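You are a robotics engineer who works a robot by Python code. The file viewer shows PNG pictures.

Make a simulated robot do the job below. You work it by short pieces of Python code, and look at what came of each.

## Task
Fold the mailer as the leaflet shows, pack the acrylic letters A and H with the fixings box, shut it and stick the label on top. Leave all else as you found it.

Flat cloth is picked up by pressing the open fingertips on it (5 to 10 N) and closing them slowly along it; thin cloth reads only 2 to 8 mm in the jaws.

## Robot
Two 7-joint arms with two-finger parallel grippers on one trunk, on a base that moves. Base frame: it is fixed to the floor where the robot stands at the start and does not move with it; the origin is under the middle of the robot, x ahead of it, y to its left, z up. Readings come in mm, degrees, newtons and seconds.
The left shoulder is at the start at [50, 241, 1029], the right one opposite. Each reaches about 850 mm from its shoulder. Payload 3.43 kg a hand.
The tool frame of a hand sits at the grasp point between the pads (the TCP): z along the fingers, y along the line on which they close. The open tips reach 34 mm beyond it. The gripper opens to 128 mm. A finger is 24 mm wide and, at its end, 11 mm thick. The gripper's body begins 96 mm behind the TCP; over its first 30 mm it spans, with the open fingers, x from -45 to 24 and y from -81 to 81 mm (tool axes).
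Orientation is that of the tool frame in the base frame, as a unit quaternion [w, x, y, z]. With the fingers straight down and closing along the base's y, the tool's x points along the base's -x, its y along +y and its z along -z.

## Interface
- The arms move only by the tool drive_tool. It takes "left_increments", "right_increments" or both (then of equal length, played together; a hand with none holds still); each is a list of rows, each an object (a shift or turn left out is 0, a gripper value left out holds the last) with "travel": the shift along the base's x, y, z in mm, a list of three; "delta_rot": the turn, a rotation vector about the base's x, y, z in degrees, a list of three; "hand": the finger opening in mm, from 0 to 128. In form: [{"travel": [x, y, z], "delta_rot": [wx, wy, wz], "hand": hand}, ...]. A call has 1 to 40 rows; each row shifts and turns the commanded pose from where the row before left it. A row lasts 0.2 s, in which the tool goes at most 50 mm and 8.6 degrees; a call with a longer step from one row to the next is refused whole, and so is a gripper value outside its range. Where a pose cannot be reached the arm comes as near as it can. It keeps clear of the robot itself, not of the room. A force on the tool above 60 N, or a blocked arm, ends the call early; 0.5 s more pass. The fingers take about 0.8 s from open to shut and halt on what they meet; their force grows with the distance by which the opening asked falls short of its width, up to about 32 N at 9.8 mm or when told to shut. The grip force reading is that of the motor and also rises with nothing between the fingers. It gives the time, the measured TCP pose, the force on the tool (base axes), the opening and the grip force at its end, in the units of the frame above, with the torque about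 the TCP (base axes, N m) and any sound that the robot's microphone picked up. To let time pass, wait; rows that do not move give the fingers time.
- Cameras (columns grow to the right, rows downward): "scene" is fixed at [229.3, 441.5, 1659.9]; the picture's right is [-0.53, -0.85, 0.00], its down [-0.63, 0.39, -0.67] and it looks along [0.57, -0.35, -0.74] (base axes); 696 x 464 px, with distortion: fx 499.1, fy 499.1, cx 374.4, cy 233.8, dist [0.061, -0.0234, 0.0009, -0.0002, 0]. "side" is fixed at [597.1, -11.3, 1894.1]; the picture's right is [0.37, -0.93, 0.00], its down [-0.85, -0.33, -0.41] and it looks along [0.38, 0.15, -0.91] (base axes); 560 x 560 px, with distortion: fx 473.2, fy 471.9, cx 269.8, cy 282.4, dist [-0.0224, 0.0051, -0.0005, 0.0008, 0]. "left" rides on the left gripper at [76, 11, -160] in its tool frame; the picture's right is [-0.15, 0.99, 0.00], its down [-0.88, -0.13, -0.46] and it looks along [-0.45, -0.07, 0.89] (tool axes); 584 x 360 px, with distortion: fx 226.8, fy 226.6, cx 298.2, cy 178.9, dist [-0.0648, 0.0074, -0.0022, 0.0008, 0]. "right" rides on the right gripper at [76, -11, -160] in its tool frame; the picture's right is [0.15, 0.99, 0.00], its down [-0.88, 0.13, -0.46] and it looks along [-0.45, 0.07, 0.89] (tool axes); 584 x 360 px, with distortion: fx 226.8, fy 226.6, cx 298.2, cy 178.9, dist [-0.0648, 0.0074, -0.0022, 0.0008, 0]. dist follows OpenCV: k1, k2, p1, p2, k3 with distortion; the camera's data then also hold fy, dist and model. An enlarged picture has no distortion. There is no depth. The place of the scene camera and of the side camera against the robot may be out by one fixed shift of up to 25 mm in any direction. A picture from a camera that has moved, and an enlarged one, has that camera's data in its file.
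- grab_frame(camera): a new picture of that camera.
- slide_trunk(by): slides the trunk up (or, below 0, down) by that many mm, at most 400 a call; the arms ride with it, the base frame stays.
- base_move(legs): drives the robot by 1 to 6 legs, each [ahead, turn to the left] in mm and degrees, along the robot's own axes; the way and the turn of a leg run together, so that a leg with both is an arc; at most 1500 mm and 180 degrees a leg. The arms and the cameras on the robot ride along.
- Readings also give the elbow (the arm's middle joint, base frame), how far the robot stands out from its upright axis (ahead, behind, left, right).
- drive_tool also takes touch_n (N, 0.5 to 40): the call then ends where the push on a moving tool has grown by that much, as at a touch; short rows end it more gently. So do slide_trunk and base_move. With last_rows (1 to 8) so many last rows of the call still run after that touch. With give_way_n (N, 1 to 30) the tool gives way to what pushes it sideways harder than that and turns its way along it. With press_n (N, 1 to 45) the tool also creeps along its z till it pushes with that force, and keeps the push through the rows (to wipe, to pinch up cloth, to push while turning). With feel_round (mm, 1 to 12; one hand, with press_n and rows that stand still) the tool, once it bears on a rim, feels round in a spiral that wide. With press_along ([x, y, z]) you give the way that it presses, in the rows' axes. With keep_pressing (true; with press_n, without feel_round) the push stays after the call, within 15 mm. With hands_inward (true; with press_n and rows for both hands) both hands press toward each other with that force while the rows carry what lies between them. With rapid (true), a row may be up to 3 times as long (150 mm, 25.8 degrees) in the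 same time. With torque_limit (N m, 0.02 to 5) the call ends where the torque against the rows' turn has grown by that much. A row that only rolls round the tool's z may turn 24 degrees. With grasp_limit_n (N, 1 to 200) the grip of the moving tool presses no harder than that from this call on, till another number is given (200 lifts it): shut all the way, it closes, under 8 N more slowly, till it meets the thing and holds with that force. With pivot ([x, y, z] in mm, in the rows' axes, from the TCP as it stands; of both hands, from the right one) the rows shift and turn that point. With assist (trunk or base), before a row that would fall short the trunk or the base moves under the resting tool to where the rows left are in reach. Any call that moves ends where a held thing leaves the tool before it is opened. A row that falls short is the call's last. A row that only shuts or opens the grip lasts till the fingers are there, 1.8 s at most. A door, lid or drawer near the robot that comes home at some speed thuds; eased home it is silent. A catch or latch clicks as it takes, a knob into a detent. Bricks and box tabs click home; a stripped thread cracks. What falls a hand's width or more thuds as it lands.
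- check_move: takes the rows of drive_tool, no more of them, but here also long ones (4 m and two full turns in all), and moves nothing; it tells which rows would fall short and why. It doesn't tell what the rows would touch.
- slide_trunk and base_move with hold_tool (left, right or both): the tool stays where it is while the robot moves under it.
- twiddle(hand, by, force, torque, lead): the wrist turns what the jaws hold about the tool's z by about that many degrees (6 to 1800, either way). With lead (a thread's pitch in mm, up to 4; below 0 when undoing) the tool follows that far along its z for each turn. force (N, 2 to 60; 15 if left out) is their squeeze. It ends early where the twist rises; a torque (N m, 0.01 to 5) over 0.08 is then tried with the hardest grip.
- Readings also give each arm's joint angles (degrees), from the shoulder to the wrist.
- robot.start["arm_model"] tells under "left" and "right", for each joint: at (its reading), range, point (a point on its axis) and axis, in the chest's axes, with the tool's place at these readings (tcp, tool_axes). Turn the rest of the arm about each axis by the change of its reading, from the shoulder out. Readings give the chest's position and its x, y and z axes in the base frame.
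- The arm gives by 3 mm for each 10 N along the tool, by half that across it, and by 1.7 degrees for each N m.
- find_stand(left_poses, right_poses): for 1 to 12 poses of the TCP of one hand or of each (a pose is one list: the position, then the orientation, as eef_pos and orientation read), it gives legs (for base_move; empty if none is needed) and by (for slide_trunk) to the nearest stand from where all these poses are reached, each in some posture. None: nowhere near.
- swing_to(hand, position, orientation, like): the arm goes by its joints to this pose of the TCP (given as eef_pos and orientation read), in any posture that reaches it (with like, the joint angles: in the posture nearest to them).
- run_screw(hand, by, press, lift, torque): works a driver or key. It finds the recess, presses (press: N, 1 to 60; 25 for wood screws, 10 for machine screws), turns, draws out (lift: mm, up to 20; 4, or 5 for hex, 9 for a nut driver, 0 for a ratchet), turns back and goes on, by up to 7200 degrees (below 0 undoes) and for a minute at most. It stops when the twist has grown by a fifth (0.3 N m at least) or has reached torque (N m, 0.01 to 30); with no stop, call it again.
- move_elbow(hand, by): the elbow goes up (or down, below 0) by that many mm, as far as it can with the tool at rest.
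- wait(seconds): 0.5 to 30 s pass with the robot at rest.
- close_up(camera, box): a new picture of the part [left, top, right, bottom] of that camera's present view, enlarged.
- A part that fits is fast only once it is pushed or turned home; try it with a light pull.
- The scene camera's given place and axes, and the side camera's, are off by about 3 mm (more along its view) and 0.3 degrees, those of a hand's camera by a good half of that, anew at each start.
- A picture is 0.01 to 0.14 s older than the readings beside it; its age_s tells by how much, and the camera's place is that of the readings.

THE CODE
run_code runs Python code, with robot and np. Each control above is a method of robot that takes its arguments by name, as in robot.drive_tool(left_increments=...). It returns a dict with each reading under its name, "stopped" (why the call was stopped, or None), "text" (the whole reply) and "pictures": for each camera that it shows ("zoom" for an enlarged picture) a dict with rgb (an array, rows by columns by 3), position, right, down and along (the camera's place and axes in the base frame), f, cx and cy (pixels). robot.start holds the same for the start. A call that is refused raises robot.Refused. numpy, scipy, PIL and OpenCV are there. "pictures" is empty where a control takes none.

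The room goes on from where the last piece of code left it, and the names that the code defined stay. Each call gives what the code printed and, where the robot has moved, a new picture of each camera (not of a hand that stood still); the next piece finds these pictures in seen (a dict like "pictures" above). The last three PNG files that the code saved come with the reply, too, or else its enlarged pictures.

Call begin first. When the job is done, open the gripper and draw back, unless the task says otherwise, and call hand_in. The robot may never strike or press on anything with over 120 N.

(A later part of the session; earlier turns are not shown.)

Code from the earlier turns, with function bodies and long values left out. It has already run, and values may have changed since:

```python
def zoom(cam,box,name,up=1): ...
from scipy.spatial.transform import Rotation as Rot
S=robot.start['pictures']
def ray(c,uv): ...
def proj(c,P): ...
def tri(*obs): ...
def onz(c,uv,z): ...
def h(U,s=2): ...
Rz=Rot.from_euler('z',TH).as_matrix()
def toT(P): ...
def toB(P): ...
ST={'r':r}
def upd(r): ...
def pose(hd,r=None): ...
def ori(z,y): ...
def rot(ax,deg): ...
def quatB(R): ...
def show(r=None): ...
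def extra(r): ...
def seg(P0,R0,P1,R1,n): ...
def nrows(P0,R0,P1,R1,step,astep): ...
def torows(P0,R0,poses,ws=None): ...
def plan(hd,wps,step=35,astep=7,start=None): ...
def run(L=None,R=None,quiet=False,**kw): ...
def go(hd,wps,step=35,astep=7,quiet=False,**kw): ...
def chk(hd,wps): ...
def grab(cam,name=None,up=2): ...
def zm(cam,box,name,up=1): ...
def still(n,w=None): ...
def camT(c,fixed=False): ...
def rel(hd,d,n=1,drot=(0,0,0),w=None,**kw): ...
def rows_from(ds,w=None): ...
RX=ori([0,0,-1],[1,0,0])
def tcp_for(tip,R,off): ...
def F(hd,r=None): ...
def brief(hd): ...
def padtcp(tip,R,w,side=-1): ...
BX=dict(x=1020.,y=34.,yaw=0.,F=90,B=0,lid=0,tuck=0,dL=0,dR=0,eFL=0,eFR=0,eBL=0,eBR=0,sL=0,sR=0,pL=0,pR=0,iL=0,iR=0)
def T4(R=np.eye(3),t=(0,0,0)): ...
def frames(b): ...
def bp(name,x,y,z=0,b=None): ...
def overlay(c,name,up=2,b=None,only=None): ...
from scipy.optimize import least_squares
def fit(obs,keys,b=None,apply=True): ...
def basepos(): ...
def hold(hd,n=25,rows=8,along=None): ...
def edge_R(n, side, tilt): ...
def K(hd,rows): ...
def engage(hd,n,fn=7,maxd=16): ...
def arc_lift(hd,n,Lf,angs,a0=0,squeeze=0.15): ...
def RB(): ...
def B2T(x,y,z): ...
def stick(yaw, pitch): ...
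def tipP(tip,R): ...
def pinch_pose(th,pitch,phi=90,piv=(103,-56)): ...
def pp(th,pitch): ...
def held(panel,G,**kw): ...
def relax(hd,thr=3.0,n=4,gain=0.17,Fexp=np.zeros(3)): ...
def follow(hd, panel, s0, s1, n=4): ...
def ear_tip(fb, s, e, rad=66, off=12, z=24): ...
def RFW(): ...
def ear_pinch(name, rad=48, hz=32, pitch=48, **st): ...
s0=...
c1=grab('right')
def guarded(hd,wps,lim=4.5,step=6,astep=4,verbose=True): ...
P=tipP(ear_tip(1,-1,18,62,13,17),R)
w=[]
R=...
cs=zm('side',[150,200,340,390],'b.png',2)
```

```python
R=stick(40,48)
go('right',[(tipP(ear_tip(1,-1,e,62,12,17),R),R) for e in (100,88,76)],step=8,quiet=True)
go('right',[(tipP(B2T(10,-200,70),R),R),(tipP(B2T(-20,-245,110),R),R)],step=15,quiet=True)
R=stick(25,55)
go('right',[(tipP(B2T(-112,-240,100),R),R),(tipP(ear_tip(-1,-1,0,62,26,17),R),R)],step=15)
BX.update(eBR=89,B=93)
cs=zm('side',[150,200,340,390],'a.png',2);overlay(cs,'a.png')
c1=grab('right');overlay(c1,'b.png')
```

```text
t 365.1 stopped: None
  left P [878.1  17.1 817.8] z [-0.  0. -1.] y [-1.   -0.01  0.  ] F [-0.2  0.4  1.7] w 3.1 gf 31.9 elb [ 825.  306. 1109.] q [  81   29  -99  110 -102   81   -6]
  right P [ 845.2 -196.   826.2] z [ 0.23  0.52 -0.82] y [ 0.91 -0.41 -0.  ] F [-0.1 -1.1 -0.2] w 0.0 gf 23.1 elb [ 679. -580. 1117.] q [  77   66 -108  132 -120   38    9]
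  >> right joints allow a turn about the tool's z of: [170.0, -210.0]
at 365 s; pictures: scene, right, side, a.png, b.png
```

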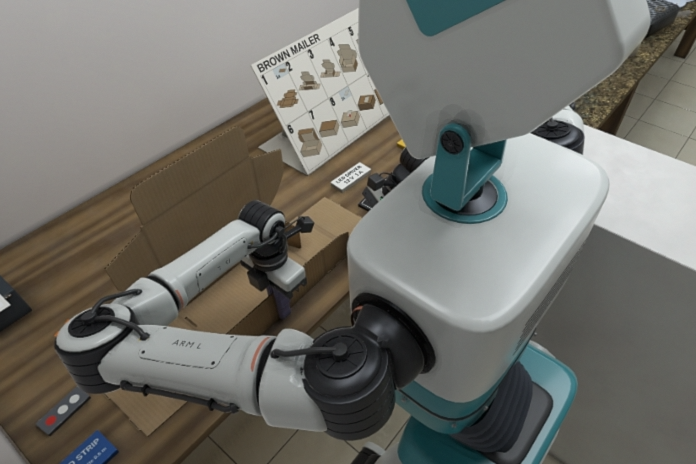

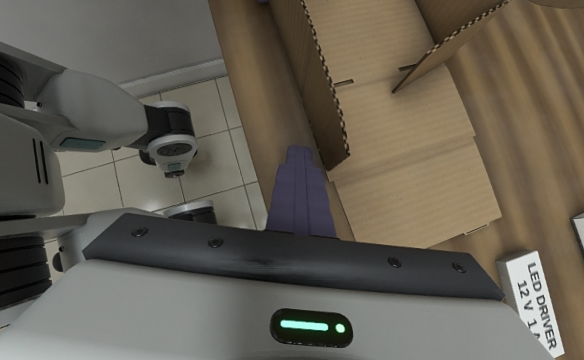

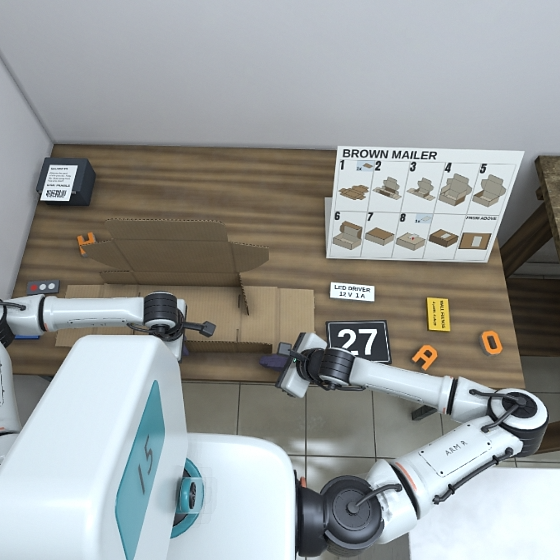

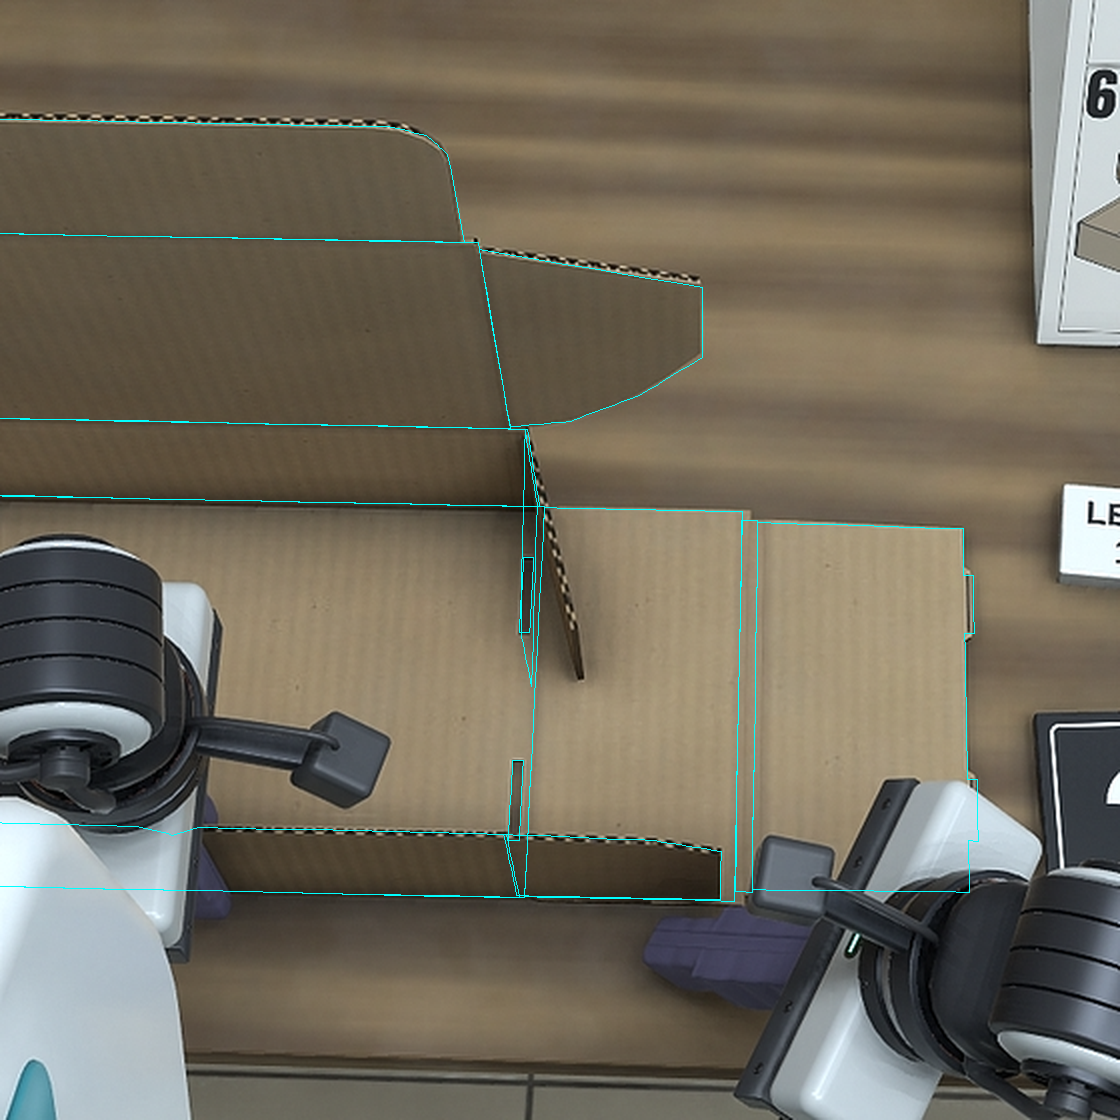

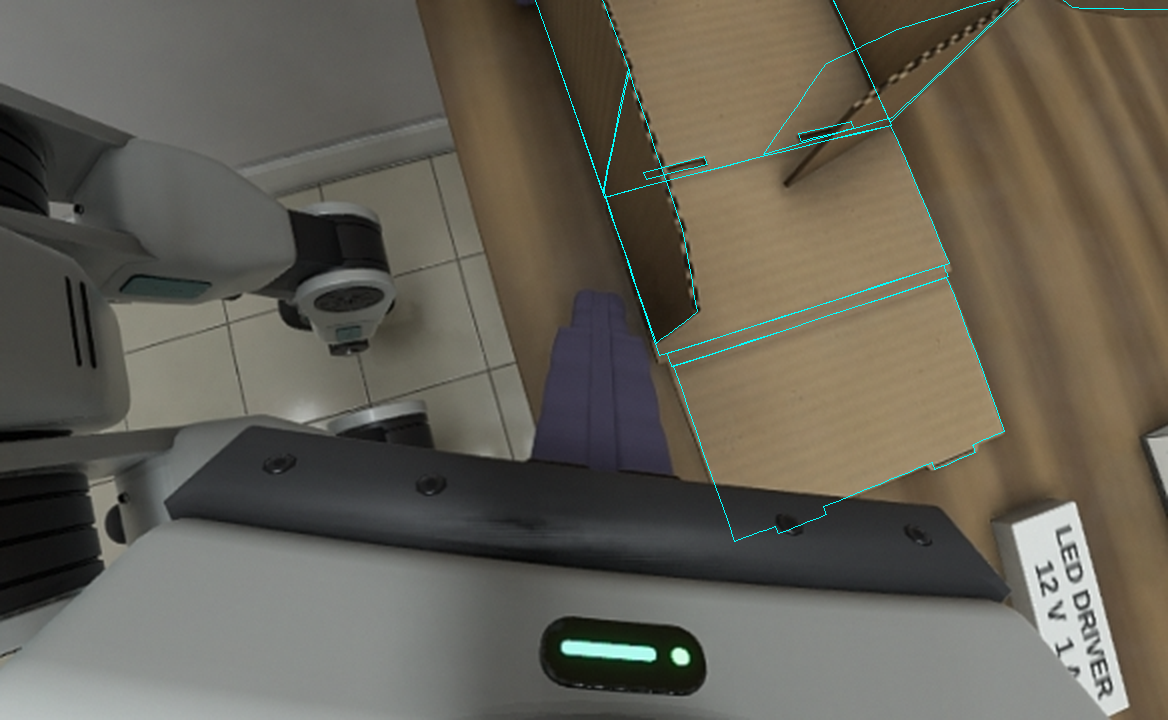

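```python
BX['eBR']=72
w=[]
for e in [0,8,16,26,38,50,62,74,86,98,108,118,126]:
    R=stick(np.interp(e,[0,90,126],[25,25,12]),55);w.append((tipP(ear_tip(-1,-1,e,62,12,15),R),R))
ok=guarded('right',w)
cs=zm('side',[150,200,340,390],'a.png',2);overlay(cs,'a.png',b=dict(BX,eFR=126))
c1=grab('right');overlay(c1,'b.png',b=dict(BX,eFR=126))
```

```text
0 right [ 858.6 -189.9  824.8] F [-1.2 -0.7  0.3] T [-0.0, -0.01, 0.0] w 0.0 
1 right [ 867.6 -194.7  825.9] F [-1.7  0.8 -0.2] T [-0.01, 0.05, 0.03] w 0.0 
2 right [ 877.7 -191.4  825.9] F [-2.2 -0.   0.2] T [-0.02, 0.03, 0.03] w 0.0 
3 right [ 886.9 -193.4  825.4] F [-1.5  1.7  0.3] T [0.03, 0.03, 0.04] w 0.0 
4 right [ 897.2 -184.7  824.7] F [-2.8  0.1  0.2] T [-0.02, 0.03, 0.02] w 0.0 
5 right [ 912.3 -179.6  823.9] F [-1.7 -0.2 -0.5] T [0.02, 0.02, -0.02] w 0.0 
6 right [ 920.5 -172.   823.4] F [-0.2 -0.8 -0.2] T [-0.02, 0.01, 0.01] w 0.0 
7 right [ 926.  -159.   825.4] F [-1.8 -0.2  0. ] T [-0.01, 0.04, 0.05] w 0.0 
8 right [ 930.4 -145.2  825.7] F [-1.2 -1.   0. ] T [-0.04, 0.03, 0.05] w 0.0 
9 right [ 934.  -135.1  825.4] F [-1.  -1.  -0.6] T [-0.01, 0.0, 0.03] w 0.0 
10 right [ 935.8 -120.8  824.2] F [ 0.5 -0.7 -0.6] T [-0.05, -0.0, 0.01] w 0.0 
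11 right [ 935.7 -114.5  824.6] F [ 0.4 -0.1 -0.9] T [-0.02, 0.03, -0.02] w 0.0 
12 right [ 931.  -104.   826.4] F [ 1.  -1.3 -0.2] T [-0.04, -0.01, 0.01] w 0.0
at 379 s; pictures: scene, right, side, a.png, b.png
```

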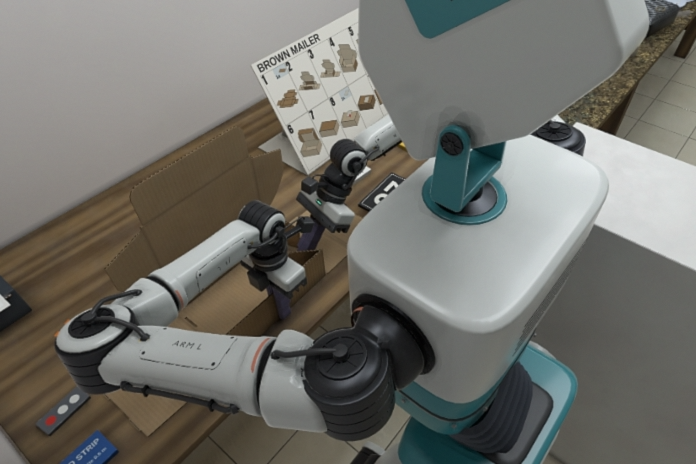

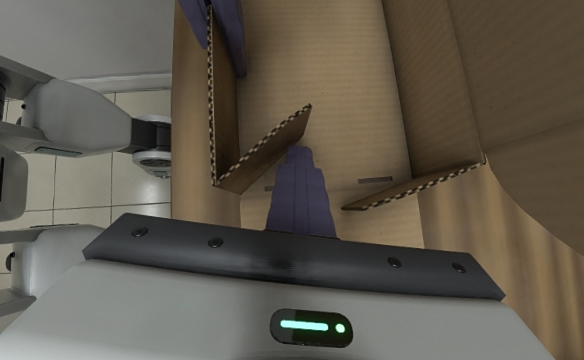

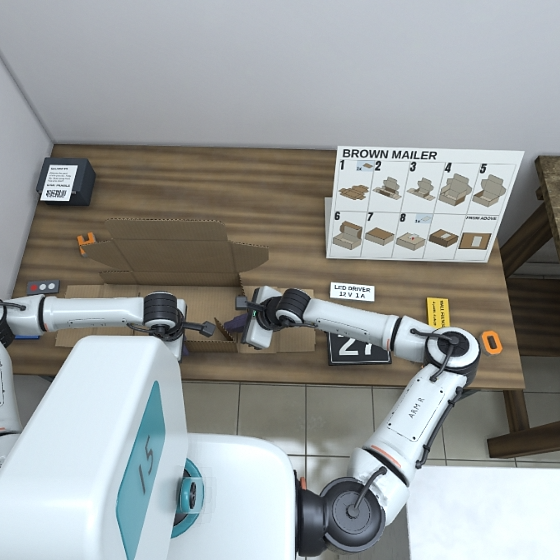

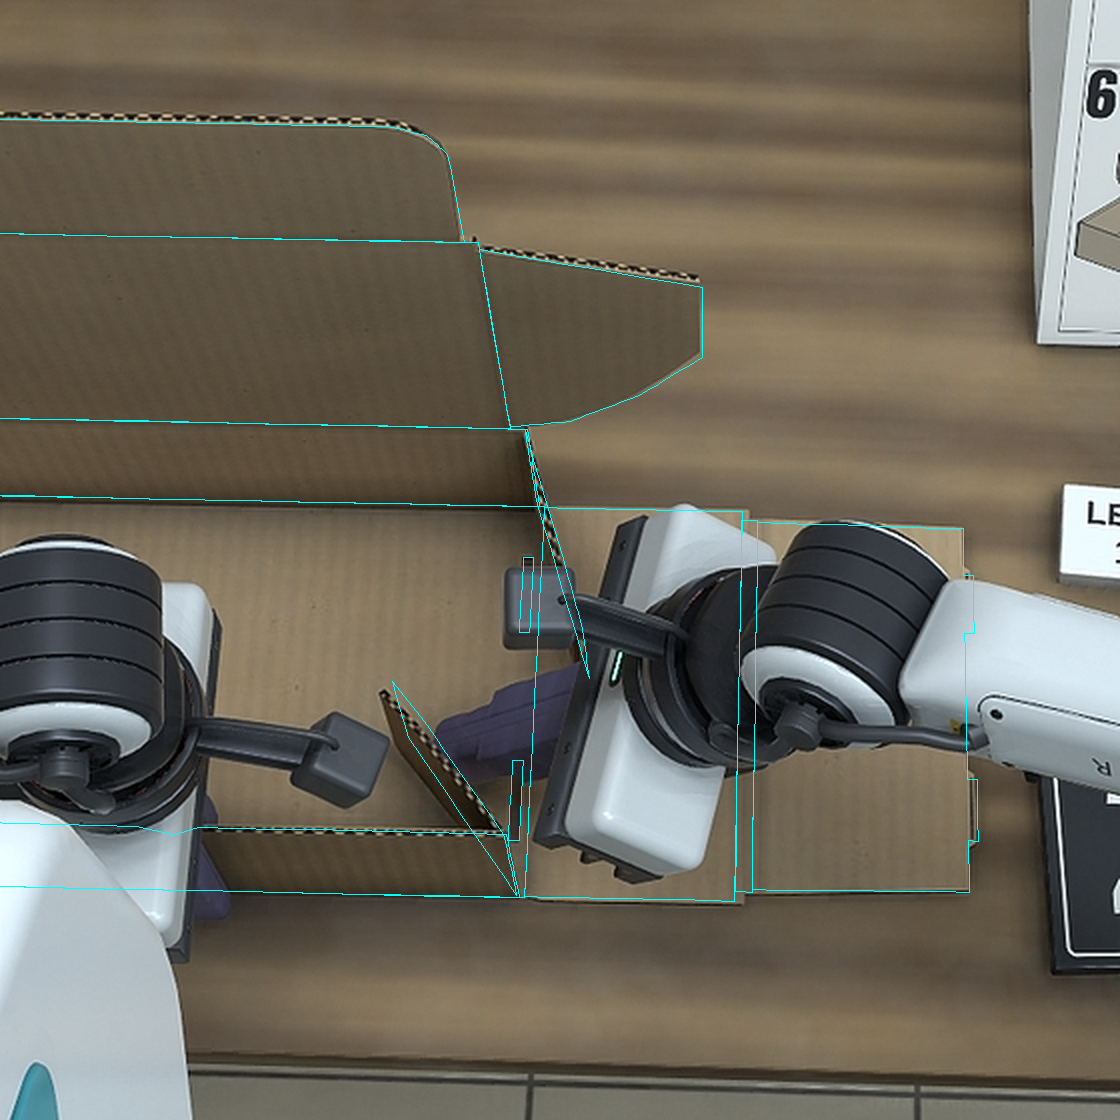

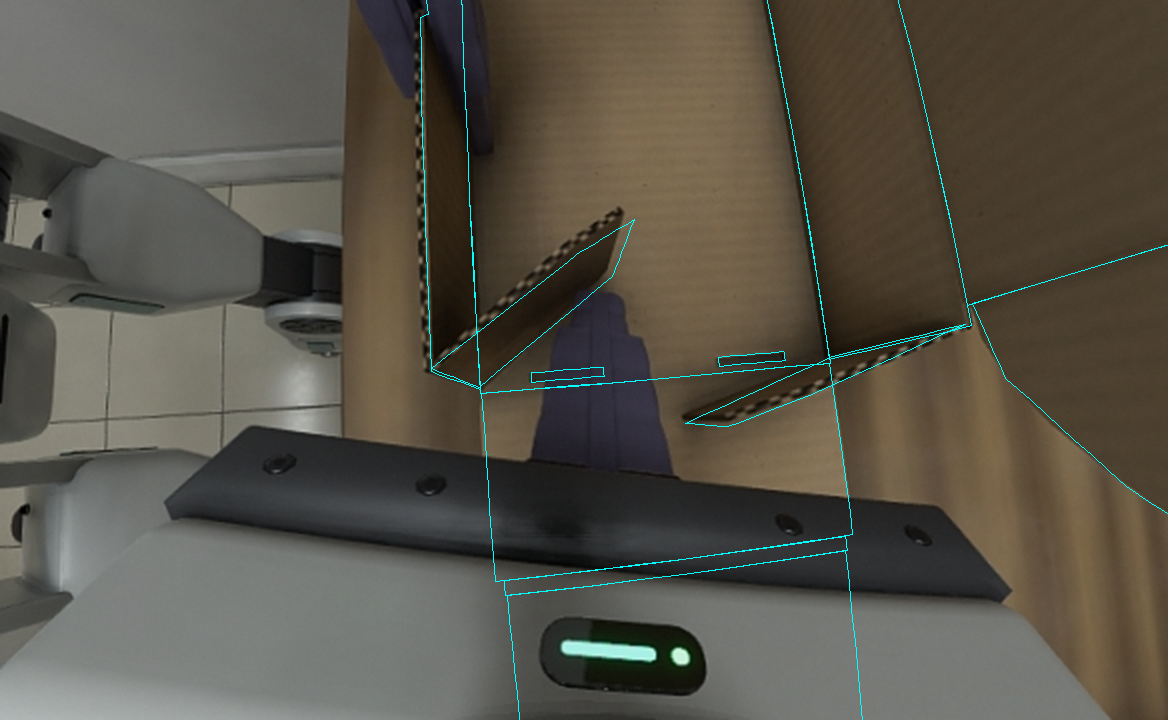

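```python
R=stick(12,55)
go('right',[(tipP(ear_tip(-1,-1,e,58,12,15),R),R) for e in (112,98,84,70,60)],step=8,quiet=True)
R=stick(15,48)
go('right',[(tipP(B2T(-10,-190,25),R),R),(tipP(ear_tip(1,-1,55,62,12,17),R),R)],step=10,quiet=True)
BX['eFR']=88
cs=zm('side',[150,200,340,390],'a.png',2);overlay(cs,'a.png')
w=[]
for e in [70,85,100,110,118,126]:
    R=stick(np.interp(e,[55,100,126],[15,15,10]),48);w.append((tipP(ear_tip(1,-1,e,60,12,17),R),R))
ok=guarded('right',w)
c1=grab('right');overlay(c1,'b.png',b=dict(BX,eBR=126))
go('right',[(tipP(ear_tip(1,-1,e,60,12,17),R),R) for e in (112,98,84,70)],step=8,quiet=True)
go('right',[(tipP(B2T(10,-215,80),R),R)],step=15,quiet=True)
BX['eBR']=86
c1=grab('right');overlay(c1,'c.png')
```

```text
0 right [ 996.3 -166.7  825.7] F [ 0.1  0.3 -0.5] T [-0.02, 0.01, -0.02] w 0.0 
1 right [ 989.1 -152.   824.4] F [ 1.  -0.5  0.4] T [0.01, -0.0, -0.02] w 0.0 
2 right [ 986.6 -134.2  824.9] F [ 0.5 -0.7  0.3] T [-0.0, 0.02, 0.04] w 0.0 
3 right [ 987.9 -124.8  824.1] F [ 0.3 -1.1  1.3] T [0.0, 0.01, -0.02] w 0.0 
4 right [ 988.9 -117.6  823.5] F [ 0.6 -2.5  0. ] T [-0.0, -0.01, -0.05] w 0.0 
5 right [ 993.6 -108.9  825.4] F [-0.1 -1.9 -1. ] T [-0.02, 0.02, -0.03] w 0.0
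at 394 s; pictures: scene, right, side, a.png, b.png, c.png
```

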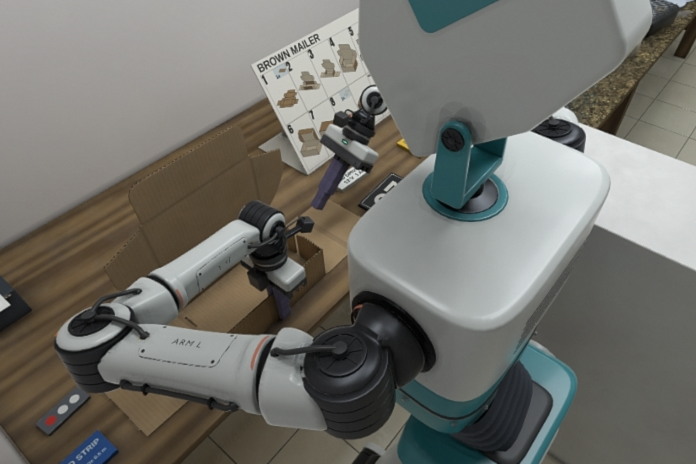

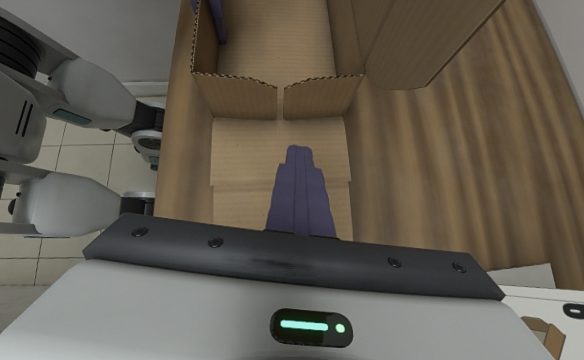

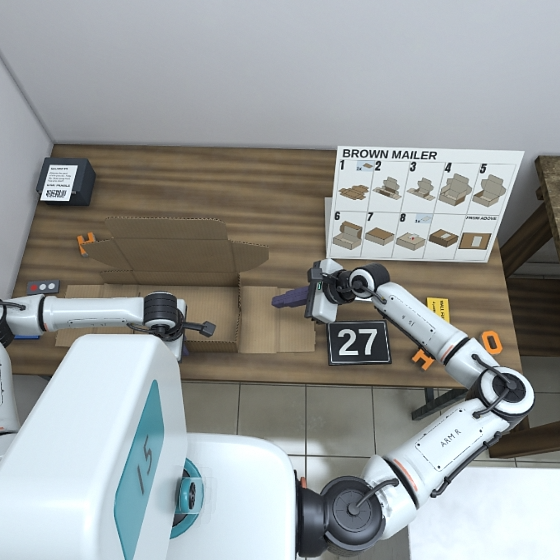

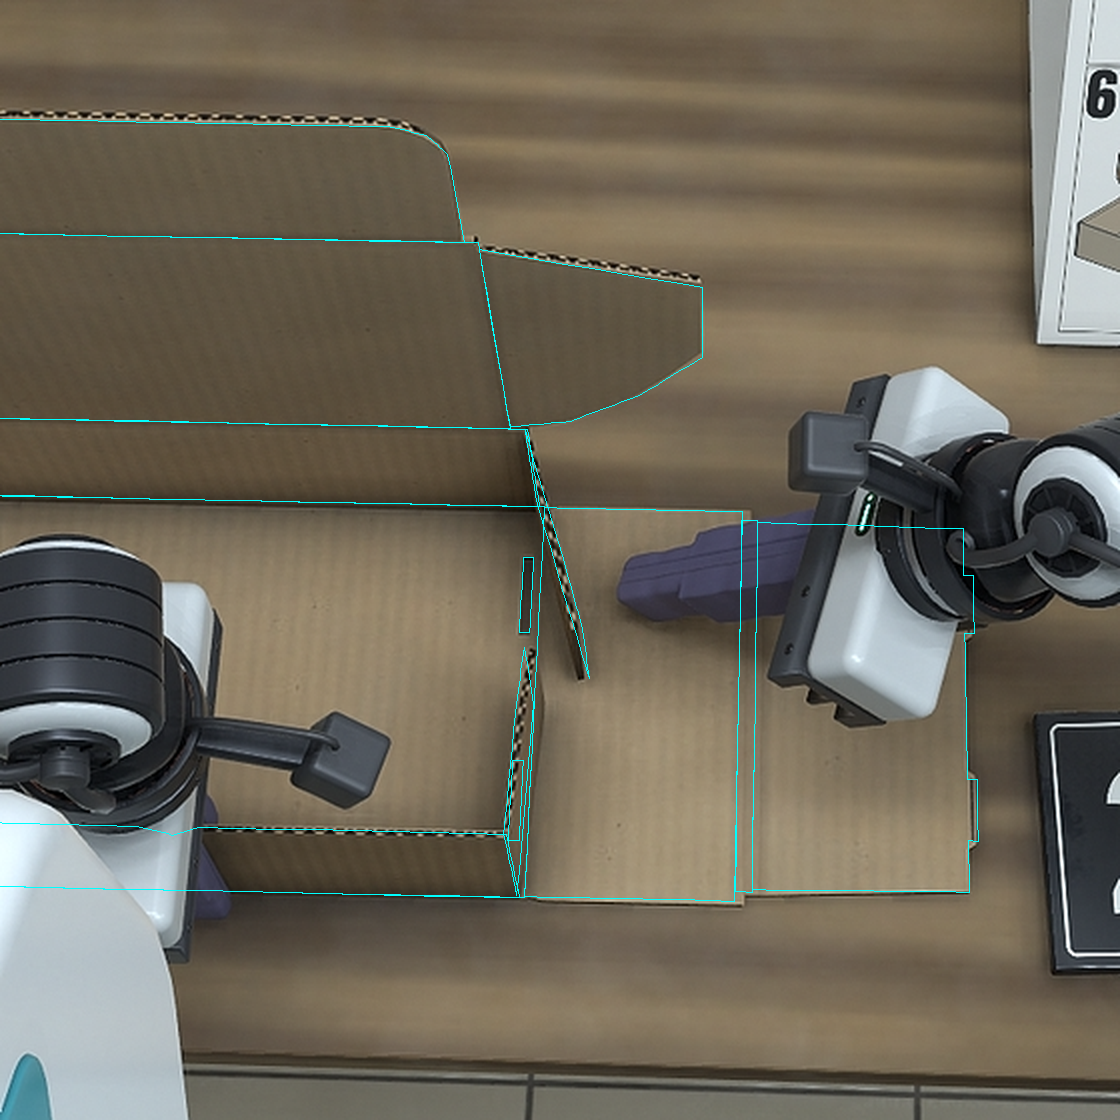

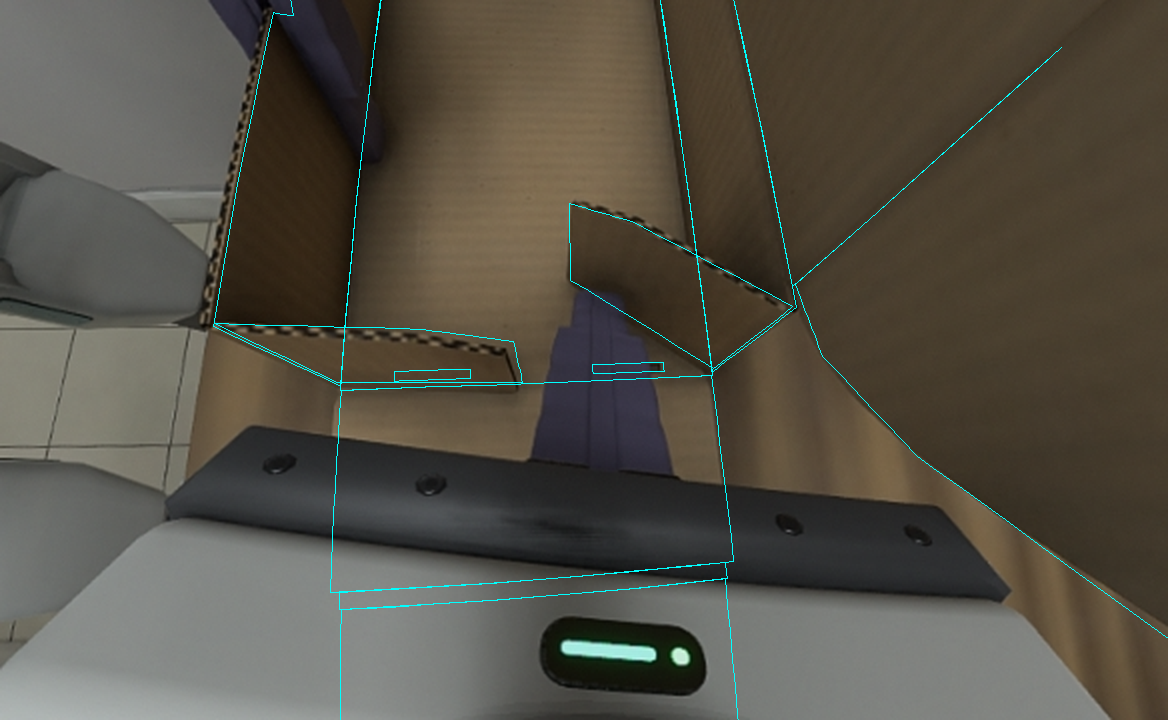

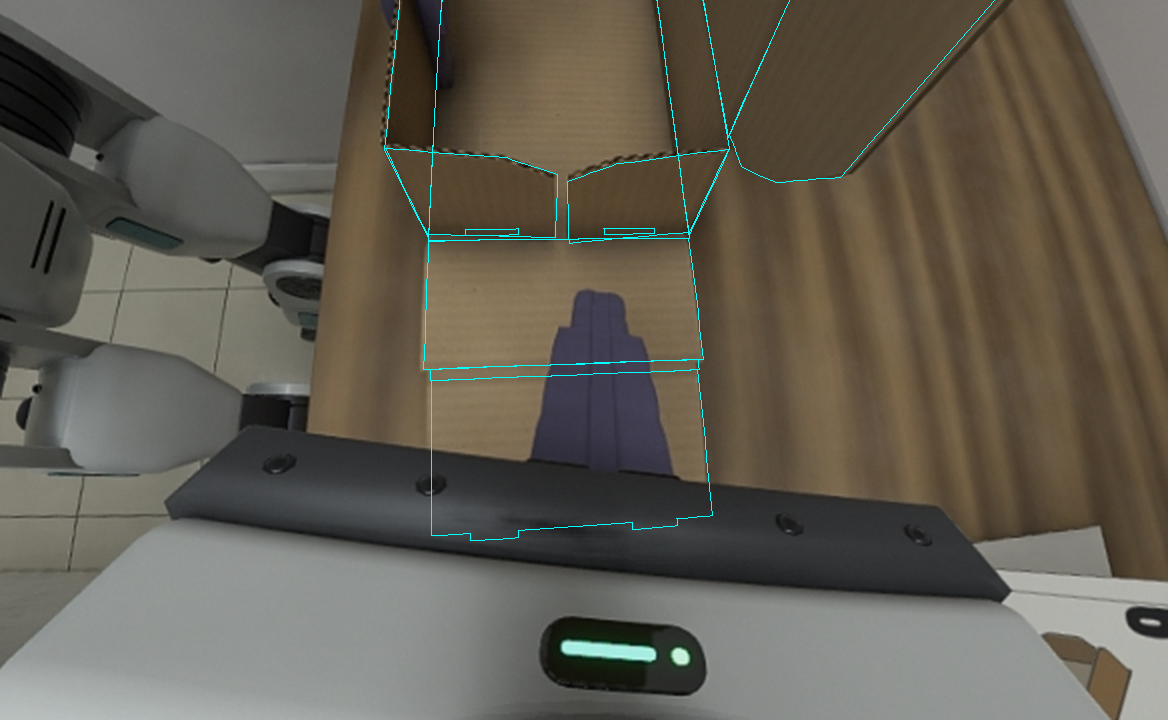

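```python
BX.update(eBR=87,eFR=86)
run(L=still(4,36),quiet=True)
P,R=pose('left');go('left',[(P+[0,0,125],R)],step=20,quiet=True)
go('left',[([930,110,960],R)],step=20);
r=upd(robot.move_elbow(hand='left',by=150));show()
for z in (300,400,500,600): print(z,onz(camT(S['side']),(285,500),z),onz(camT(S['side']),(122,500),z))
```

```text
t 398.4 stopped: None
  left P [930.6 109.4 958.8] z [ 0.01  0.   -1.  ] y [-1.   -0.   -0.01] F [0.8 0.2 0.7] w 35.7 gf 0.0 elb [ 788.  370. 1174.] q [ 92  43 -87 108 -87  94 -24]
  right P [ 975.1 -222.1  886.2] z [ 0.11  0.66 -0.74] y [ 0.99 -0.17 -0.  ] F [-0.1  0.8  0.5] w 0.0 gf 23.1 elb [ 718. -559. 1125.] q [ 78  58 -92 100 -65  49 -54]
  >> left joints allow a turn about the tool's z of: [140.0, -190.0]
t 400.1 stopped: None
  left P [930.4 109.3 958.8] z [ 0.  0. -1.] y [-1. -0. -0.] F [0.3 1.2 0.4] w 35.7 gf 0.1 elb [ 764.  326. 1319.] q [ 130   32 -134  108  -62   64  -33]
  right P [ 974.8 -221.8  886.7] z [ 0.11  0.66 -0.74] y [ 0.99 -0.16 -0.  ] F [-0.2  0.2  0.1] w 0.0 gf 22.9 elb [ 716. -560. 1124.] q [ 79  58 -93 100 -64  49 -54]
300 [ 549.4 -247.2  300. ] [533.3 255.2 300. ]
400 [ 550.1 -244.3  400. ] [535.1 226.7 400. ]
500 [ 550.9 -241.4  500. ] [536.9 198.2 500. ]
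600 [ 551.6 -238.4  600. ] [538.6 169.6 600. ]
at 400 s; pictures: scene, left, side
```

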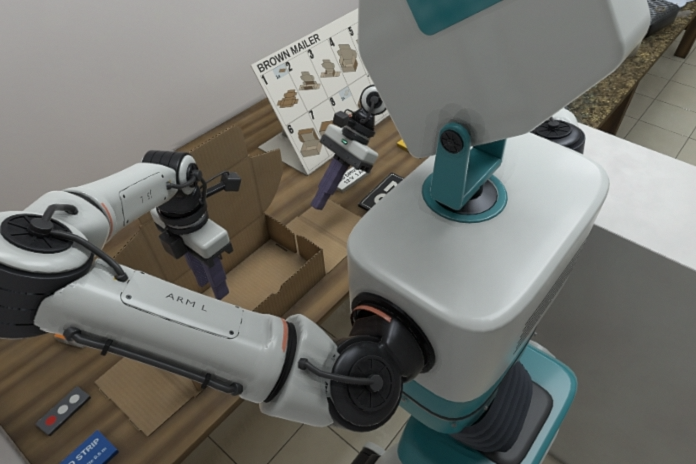

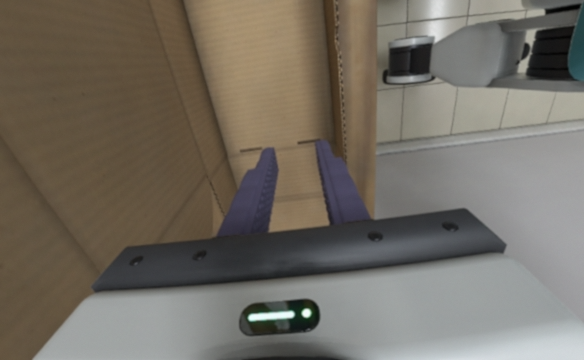

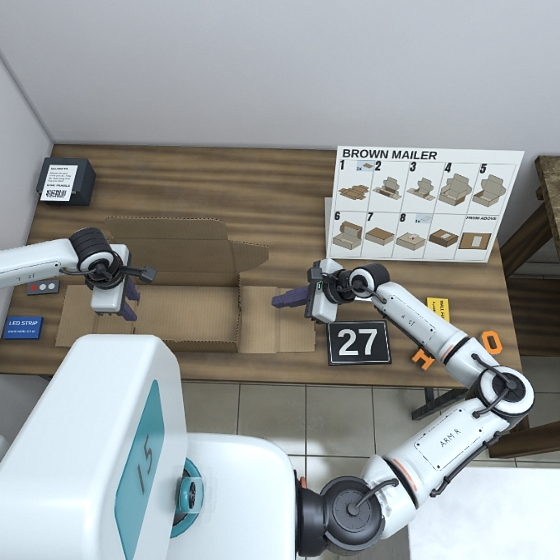

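```python
AM=robot.start['arm_model']
def fk(hd,q):
    m=AM[hd];M=np.eye(4);pts=[]
    for i in range(7):
        p=np.array(m['point'][i]);pts.append((M@[*p,1])[:3]);Rr=rot(m['axis'][i],q[i]-m['at'][i]);M=M@T4(Rr,p-Rr@p)
    return M@T4(np.array(m['tool_axes']).T,m['tcp']),pts
def chestT(r=None):
    r=r or ST['r'];return T4(Rz.T@np.array(r['chest axes']).T,toT(r['chest position']))
def ik(hd,P,R,q0,C=None,q3=None):
    C=chestT() if C is None else C;Tg=np.linalg.inv(C)@T4(R,P);rg=np.array(AM[hd]['range'])
    def res(q):
        M,_=fk(hd,q);e=list(M[:3,3]-Tg[:3,3])+list(300*Rot.from_matrix(M[:3,:3]@Tg[:3,:3].T).as_rotvec())+list(0.002*(q-q0))
        return e+([0.3*(q[2]-q3)] if q3 is not None else [])
    s=least_squares(res,np.clip(q0,rg[:,0]+1,rg[:,1]-1),bounds=(rg[:,0],rg[:,1]));M,pts=fk(hd,s.x)
    return s.x,np.linalg.norm(s.fun[:6]),[(C@[*p,1])[:3] for p in pts]
q=np.array(ST['r']['left_joint angles']);print((chestT()@fk('left',q)[0])[:3,3])
def stickL(yaw,pitch):
    y_,p=np.radians([yaw,pitch]);d=np.array([np.sin(y_)*np.cos(p),-np.cos(y_)*np.cos(p),-np.sin(p)])
    x=np.array([np.sin(y_)*np.sin(p),-np.cos(y_)*np.sin(p),np.cos(p)])
    return RB()@np.stack([x,np.cross(d,x),d],1)
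tests={'BL0':ear_pinch('eBL',pitch=58),'BL60':ear_pinch('eBL',pitch=58,eBL=60,B=87),'BL126':(tipP(ear_tip(1,1,126,60,12,17),stickL(10,55)),stickL(10,55)),
'FL0':(tipP(ear_tip(-1,1,0,62,26,15),stickL(25,75)),stickL(25,75)),'FL126':(tipP(ear_tip(-1,1,126,62,12,15),stickL(12,70)),stickL(12,70))}
for dx,dy in [(0,0),(0,-90),(-50,-90)]:
    C=chestT().copy();C[:3,3]+=[dx,dy,0];print(dx,dy)
    for k,(P,R) in tests.items():
        for q3 in (-95,-135):
            s,e,pts=ik('left',P,R,q,C,q3);print('  ',k,q3,round(e,1),s.round(),'elb',pts[3].round(),'wr',pts[5].round())
```

```text
[930.4 110.  959. ]
0 0
   BL0 -95 0.0 [ 80.  51. -95.  67. -58.  66. -85.] elb [ 754.  404. 1118.] wr [1038.  339. 1043.]
   BL0 -135 0.0 [ 101.   44. -135.   67.  -27.   55.  -98.] elb [ 777.  382. 1187.] wr [1038.  339. 1043.]
   BL60 -95 0.0 [  77.   65.  -95.  111. -112.   49.   24.] elb [ 693.  448. 1124.] wr [ 901.  243. 1051.]
   BL60 -135 0.0 [ 109.   57. -135.  111. -107.   33.   33.] elb [ 720.  430. 1203.] wr [ 901.  243. 1051.]
   BL126 -95 0.0 [ 76.  57. -95.  91. -68.  51. -59.] elb [ 725.  426. 1110.] wr [ 969.  275. 1020.]
   BL126 -135 0.0 [ 103.   50. -135.   91.  -38.   36.  -75.] elb [ 756.  403. 1190.] wr [ 969.  275. 1020.]
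   FL0 -95 0.0 [  75.   80.  -95.  127. -100.   61.  -17.] elb [ 617.  479. 1137.] wr [ 820.  272. 1058.]
   FL0 -135 0.0 [ 111.   77. -135.  127.  -97.   53.  -16.] elb [ 632.  475. 1175.] wr [ 820.  272. 1058.]
   FL126 -95 0.0 [ 78.  59. -95. 109. -92.  60. -29.] elb [ 721.  431. 1119.] wr [ 914.  211. 1051.]
   FL126 -135 0.0 [ 109.   50. -135.  109.  -76.   40.  -32.] elb [ 750.  405. 1211.] wr [ 914.  211. 1051.]
0 -90
   BL0 -95 0.0 [ 79.  52. -95.  52. -54.  75. -99.] elb [ 748.  319. 1118.] wr [1038.  339. 1043.]
   BL0 -135 0.0 [  97.   47. -135.   52.  -24.   67. -110.] elb [ 768.  303. 1170.] wr [1038.  339. 1043.]
   BL60 -95 0.0 [ 77.  75. -95. 105. -98.  45.   3.] elb [ 646.  380. 1134.] wr [ 901.  243. 1051.]
   BL60 -135 0.0 [ 110.   70. -135.  105.  -91.   34.    4.] elb [ 665.  372. 1186.] wr [ 901.  243. 1051.]
   BL126 -95 0.0 [ 75.  64. -95.  83. -59.  57. -75.] elb [ 696.  356. 1118.] wr [ 969.  275. 1020.]
   BL126 -135 0.0 [ 102.   58. -135.   83.  -34.   47.  -88.] elb [ 723.  341. 1181.] wr [ 969.  275. 1020.]
   FL0 -95 0.0 [ 75.  90. -95. 119. -90.  60. -39.] elb [ 564.  397. 1152.] wr [ 820.  272. 1058.]
   FL0 -135 0.0 [ 115.   91. -135.  119.  -90.   61.  -39.] elb [ 563.  397. 1150.] wr [ 820.  272. 1058.]
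   FL126 -95 0.0 [ 78.  69. -95. 105. -84.  61. -46.] elb [ 671.  370. 1129.] wr [ 914.  211. 1051.]
   FL126 -135 0.0 [ 109.   63. -135.  105.  -71.   47.  -50.] elb [ 695.  357. 1195.] wr [ 914.  211. 1051.]
-50 -90
   BL0 -95 0.0 [  79.   33.  -95.   17.  -50.   86. -112.] elb [ 762.  237. 1103.] wr [1038.  339. 1043.]
   BL0 -135 0.0 [  84.   31. -135.   17.  -13.   83. -116.] elb [ 767.  231. 1117.] wr [1038.  339. 1043.]
   BL60 -95 0.0 [ 79.  67. -95.  94. -93.  46.  -2.] elb [ 636.  363. 1129.] wr [ 901.  243. 1051.]
   BL60 -135 0.0 [ 108.   60. -135.   94.  -78.   31.   -4.] elb [ 659.  348. 1196.] wr [ 901.  243. 1051.]
   BL126 -95 0.0 [ 77.  55. -95.  68. -55.  61. -80.] elb [ 687.  327. 1111.] wr [ 969.  275. 1020.]
   BL126 -135 0.0 [  98.   48. -135.   68.  -25.   52.  -94.] elb [ 713.  307. 1176.] wr [ 969.  275. 1020.]
   FL0 -95 0.0 [ 77.  82. -95. 109. -88.  62. -40.] elb [ 558.  391. 1143.] wr [ 820.  272. 1058.]
   FL0 -135 0.0 [ 113.   79. -135.  109.  -83.   56.  -41.] elb [ 568.  389. 1173.] wr [ 820.  272. 1058.]
   FL126 -95 0.0 [ 79.  62. -95.  93. -80.  62. -51.] elb [ 658.  350. 1126.] wr [ 914.  211. 1051.]
   FL126 -135 0.0 [ 107.   55. -135.   93.  -60.   47.  -58.] elb [ 683.  331. 1201.] wr [ 914.  211. 1051.]
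at 400 s; pictures: none, as the robot has not moved
```

```python
R=ori([-0.35,0,-1],[0,-1,0])
print(R)
go('right',[([930,-260,1000],stick(60,80)),([860,-370,1080],R,128)])
c1=grab('right','a.png')
```

```text
[[ 0.9  0.  -0.3]
 [ 0.  -1.   0. ]
 [-0.3  0.  -0.9]]
t 403.5 stopped: None
  left P [930.2 109.2 958.7] z [ 0.  0. -1.] y [-1. -0. -0.] F [ 0.2  0.2 -0.5] w 35.7 gf 0.0 elb [ 768.  325. 1321.] q [ 130   32 -134  108  -62   64  -33]
  right P [ 857.1 -370.1 1080.6] z [-0.33 -0.   -0.94] y [-0. -1.  0.] F [-0.7  0.   0.5] w 128.2 gf 0.1 elb [ 701. -554. 1255.] q [ 122   56 -106  100  -57  112   46]
  >> right joints allow a turn about the tool's z of: [140.0, -220.0]
at 403 s; pictures: scene, right, side, a.png
```

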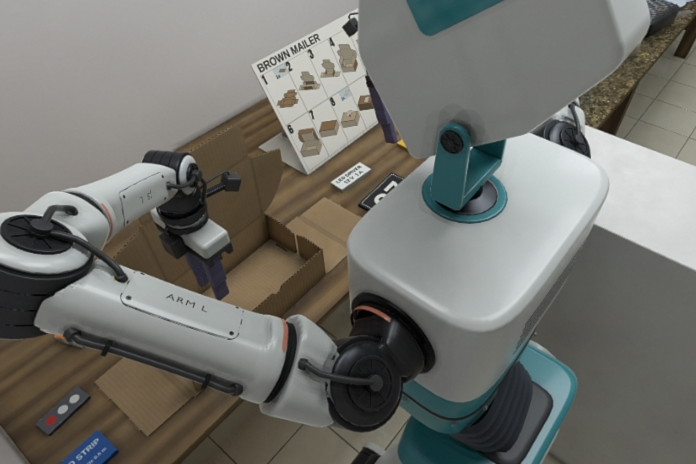

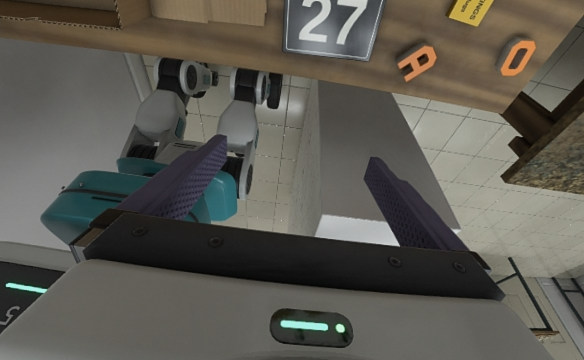

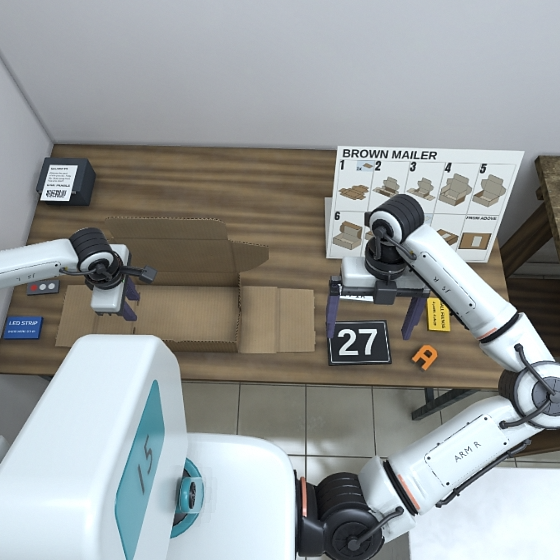

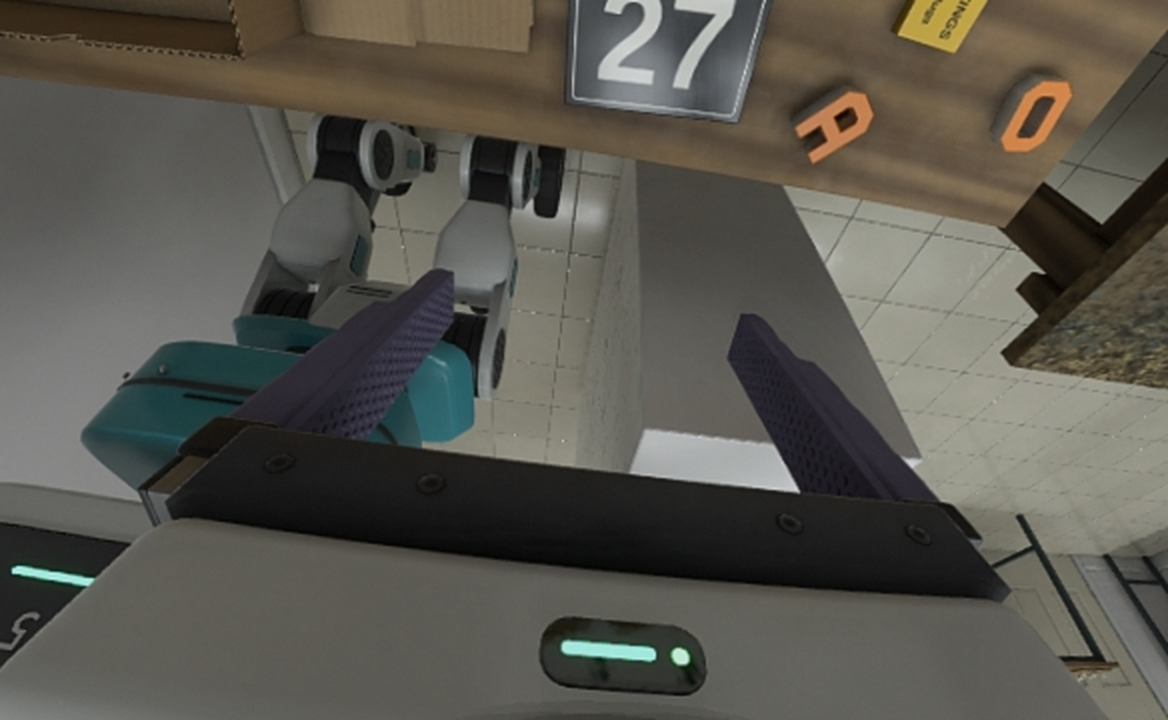

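```python
for z in (0,80,160): print('wheel',z,onz(c1,h((561,185)),z))
print('cab floor',onz(c1,h((622,160)),0),onz(c1,h((600,270)),0),onz(c1,h((578,420)),0))
for z in (930,950,970): print('cab top',onz(c1,h((643,429)),z))
for z in (500,600,700): print('hip',onz(c1,h((503,370)),z))
basepos()
```

```text
wheel 0 [ 395.6 -283.5    0. ]
wheel 80 [ 434.4 -288.5   80. ]
wheel 160 [ 473.3 -293.4  160. ]
cab floor [ 490.3 -438.4    0. ] [ 131.2 -430.3    0. ] [-690.6 -446.4    0. ]
cab top [ 597.4 -447.2  930. ]
cab top [ 625.4 -440.8  950. ]
cab top [ 653.3 -434.3  970. ]
hip [ 166.1 -214.9  500. ]
hip [ 281.8 -235.3  600. ]
hip [ 397.4 -255.7  700. ]
robot [496.4 -67.7] -0.3 chest z 1158.3
at 403 s; pictures: none, as the robot has not moved
```

```python
P,R=pose('left');go('left',[([850,60,990],R)],quiet=True);print(toT(ST['r']['left_elbow']))
upd(robot.base_move(legs=[[-350,0],[0,-15],[345,0],[0,15.3]]));basepos();show()
```

```text
[ 756.6  327.  1332.7]
robot [ 491.1 -151.5] 0.7 chest z 1158.8
t 410.7 stopped: None
  left P [841.9 -14.2 990. ] z [ 0.01  0.01 -1.  ] y [-1.   -0.03 -0.01] F [ 0.1 -0.   0. ] w 35.7 gf 0.0 elb [ 743.  247. 1333.] q [ 132   33 -122  122  -63   68  -15]
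  right P [ 860.  -448.5 1079.4] z [-0.33 -0.01 -0.94] y [ 0.02 -1.    0.01] F [ 0.1 -0.5  0.6] w 128.2 gf 0.0 elb [ 709. -635. 1255.] q [ 122   56 -106  100  -57  112   46]
at 411 s; pictures: scene, right, left, side
```

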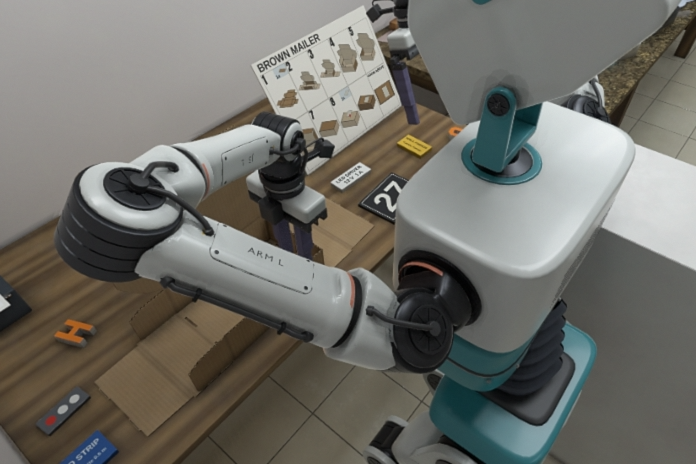

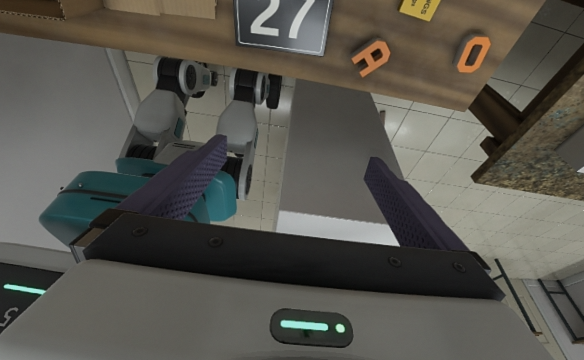

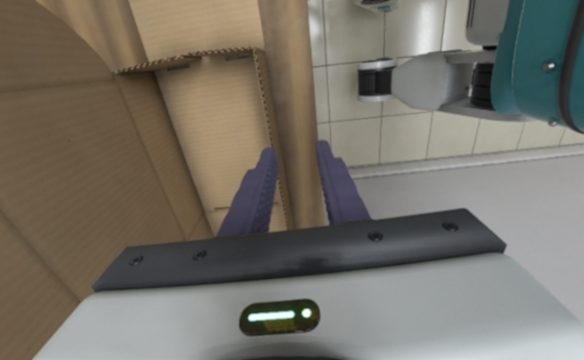

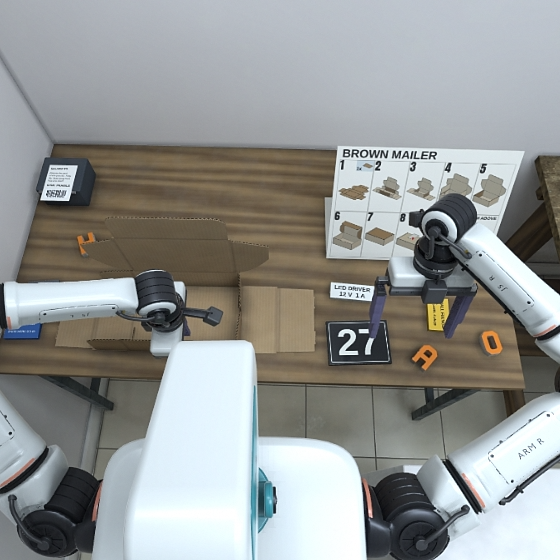

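```python
def elbL(): return toT(ST['r']['left_elbow'])
def goL(wps,step=25,astep=6,lim=392,**kw):
    # left arm in short calls, so that the elbow is watched against the room's wall
    rows=plan('left',wps,step,astep)
    for i in range(0,len(rows),4):
        run(L=rows[i:i+4],quiet=True,**kw)
        if elbL()[1]>lim or ST['r']['stopped']: print('HALT',elbL(),ST['r']['stopped']);return False
    P,R=pose('left');Pt=[w[0] for w in wps if w[0] is not None][-1]
    if np.linalg.norm(P-Pt)>6: print('short by',P-Pt);extra(ST['r']);return False
    print('ok elbow',elbL().round(),np.round(ST['r']['left_joint angles']).astype(int));return True
P,R=ear_pinch('eBL',pitch=54)
ok=goL([([930,150,985],RFW(),36),([960,250,940],stickL(0,70)),(P-62*R[:,2],R)])
RR=RB()@RX;PR=B2T(-88.5,-55,38)
go('right',[([870,-250,1000],rot('z',-40)@RR,36),(PR+[0,0,120],RR)],quiet=True)
show()
cl=grab('left');overlay(cl,'a.png');c1=grab('right');overlay(c1,'b.png')
```

```text
ok elbow [ 756.  312. 1153.] [  90   48 -112   40  -37   82 -109]
t 419.8 stopped: None
  left P [1047.4  249.1  893.1] z [ 0.05 -0.59 -0.81] y [-1.   -0.   -0.06] F [-0.3  0.   0.5] w 35.7 gf 0.1 elb [ 752.  315. 1153.] q [  90   49 -112   41  -37   82 -109]
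  right P [875.8 -40.4 942. ] z [-0. -0. -1.] y [ 1.    0.01 -0.  ] F [ 0.1 -0.  -0.5] w 35.5 gf 0.1 elb [ 844. -337. 1214.] q [101  -6 -99  83 -78  82  -2]
  >> right joints allow a turn about the tool's z of: [180.0, -170.0]
at 420 s; pictures: scene, right, left, side, a.png, b.png
```

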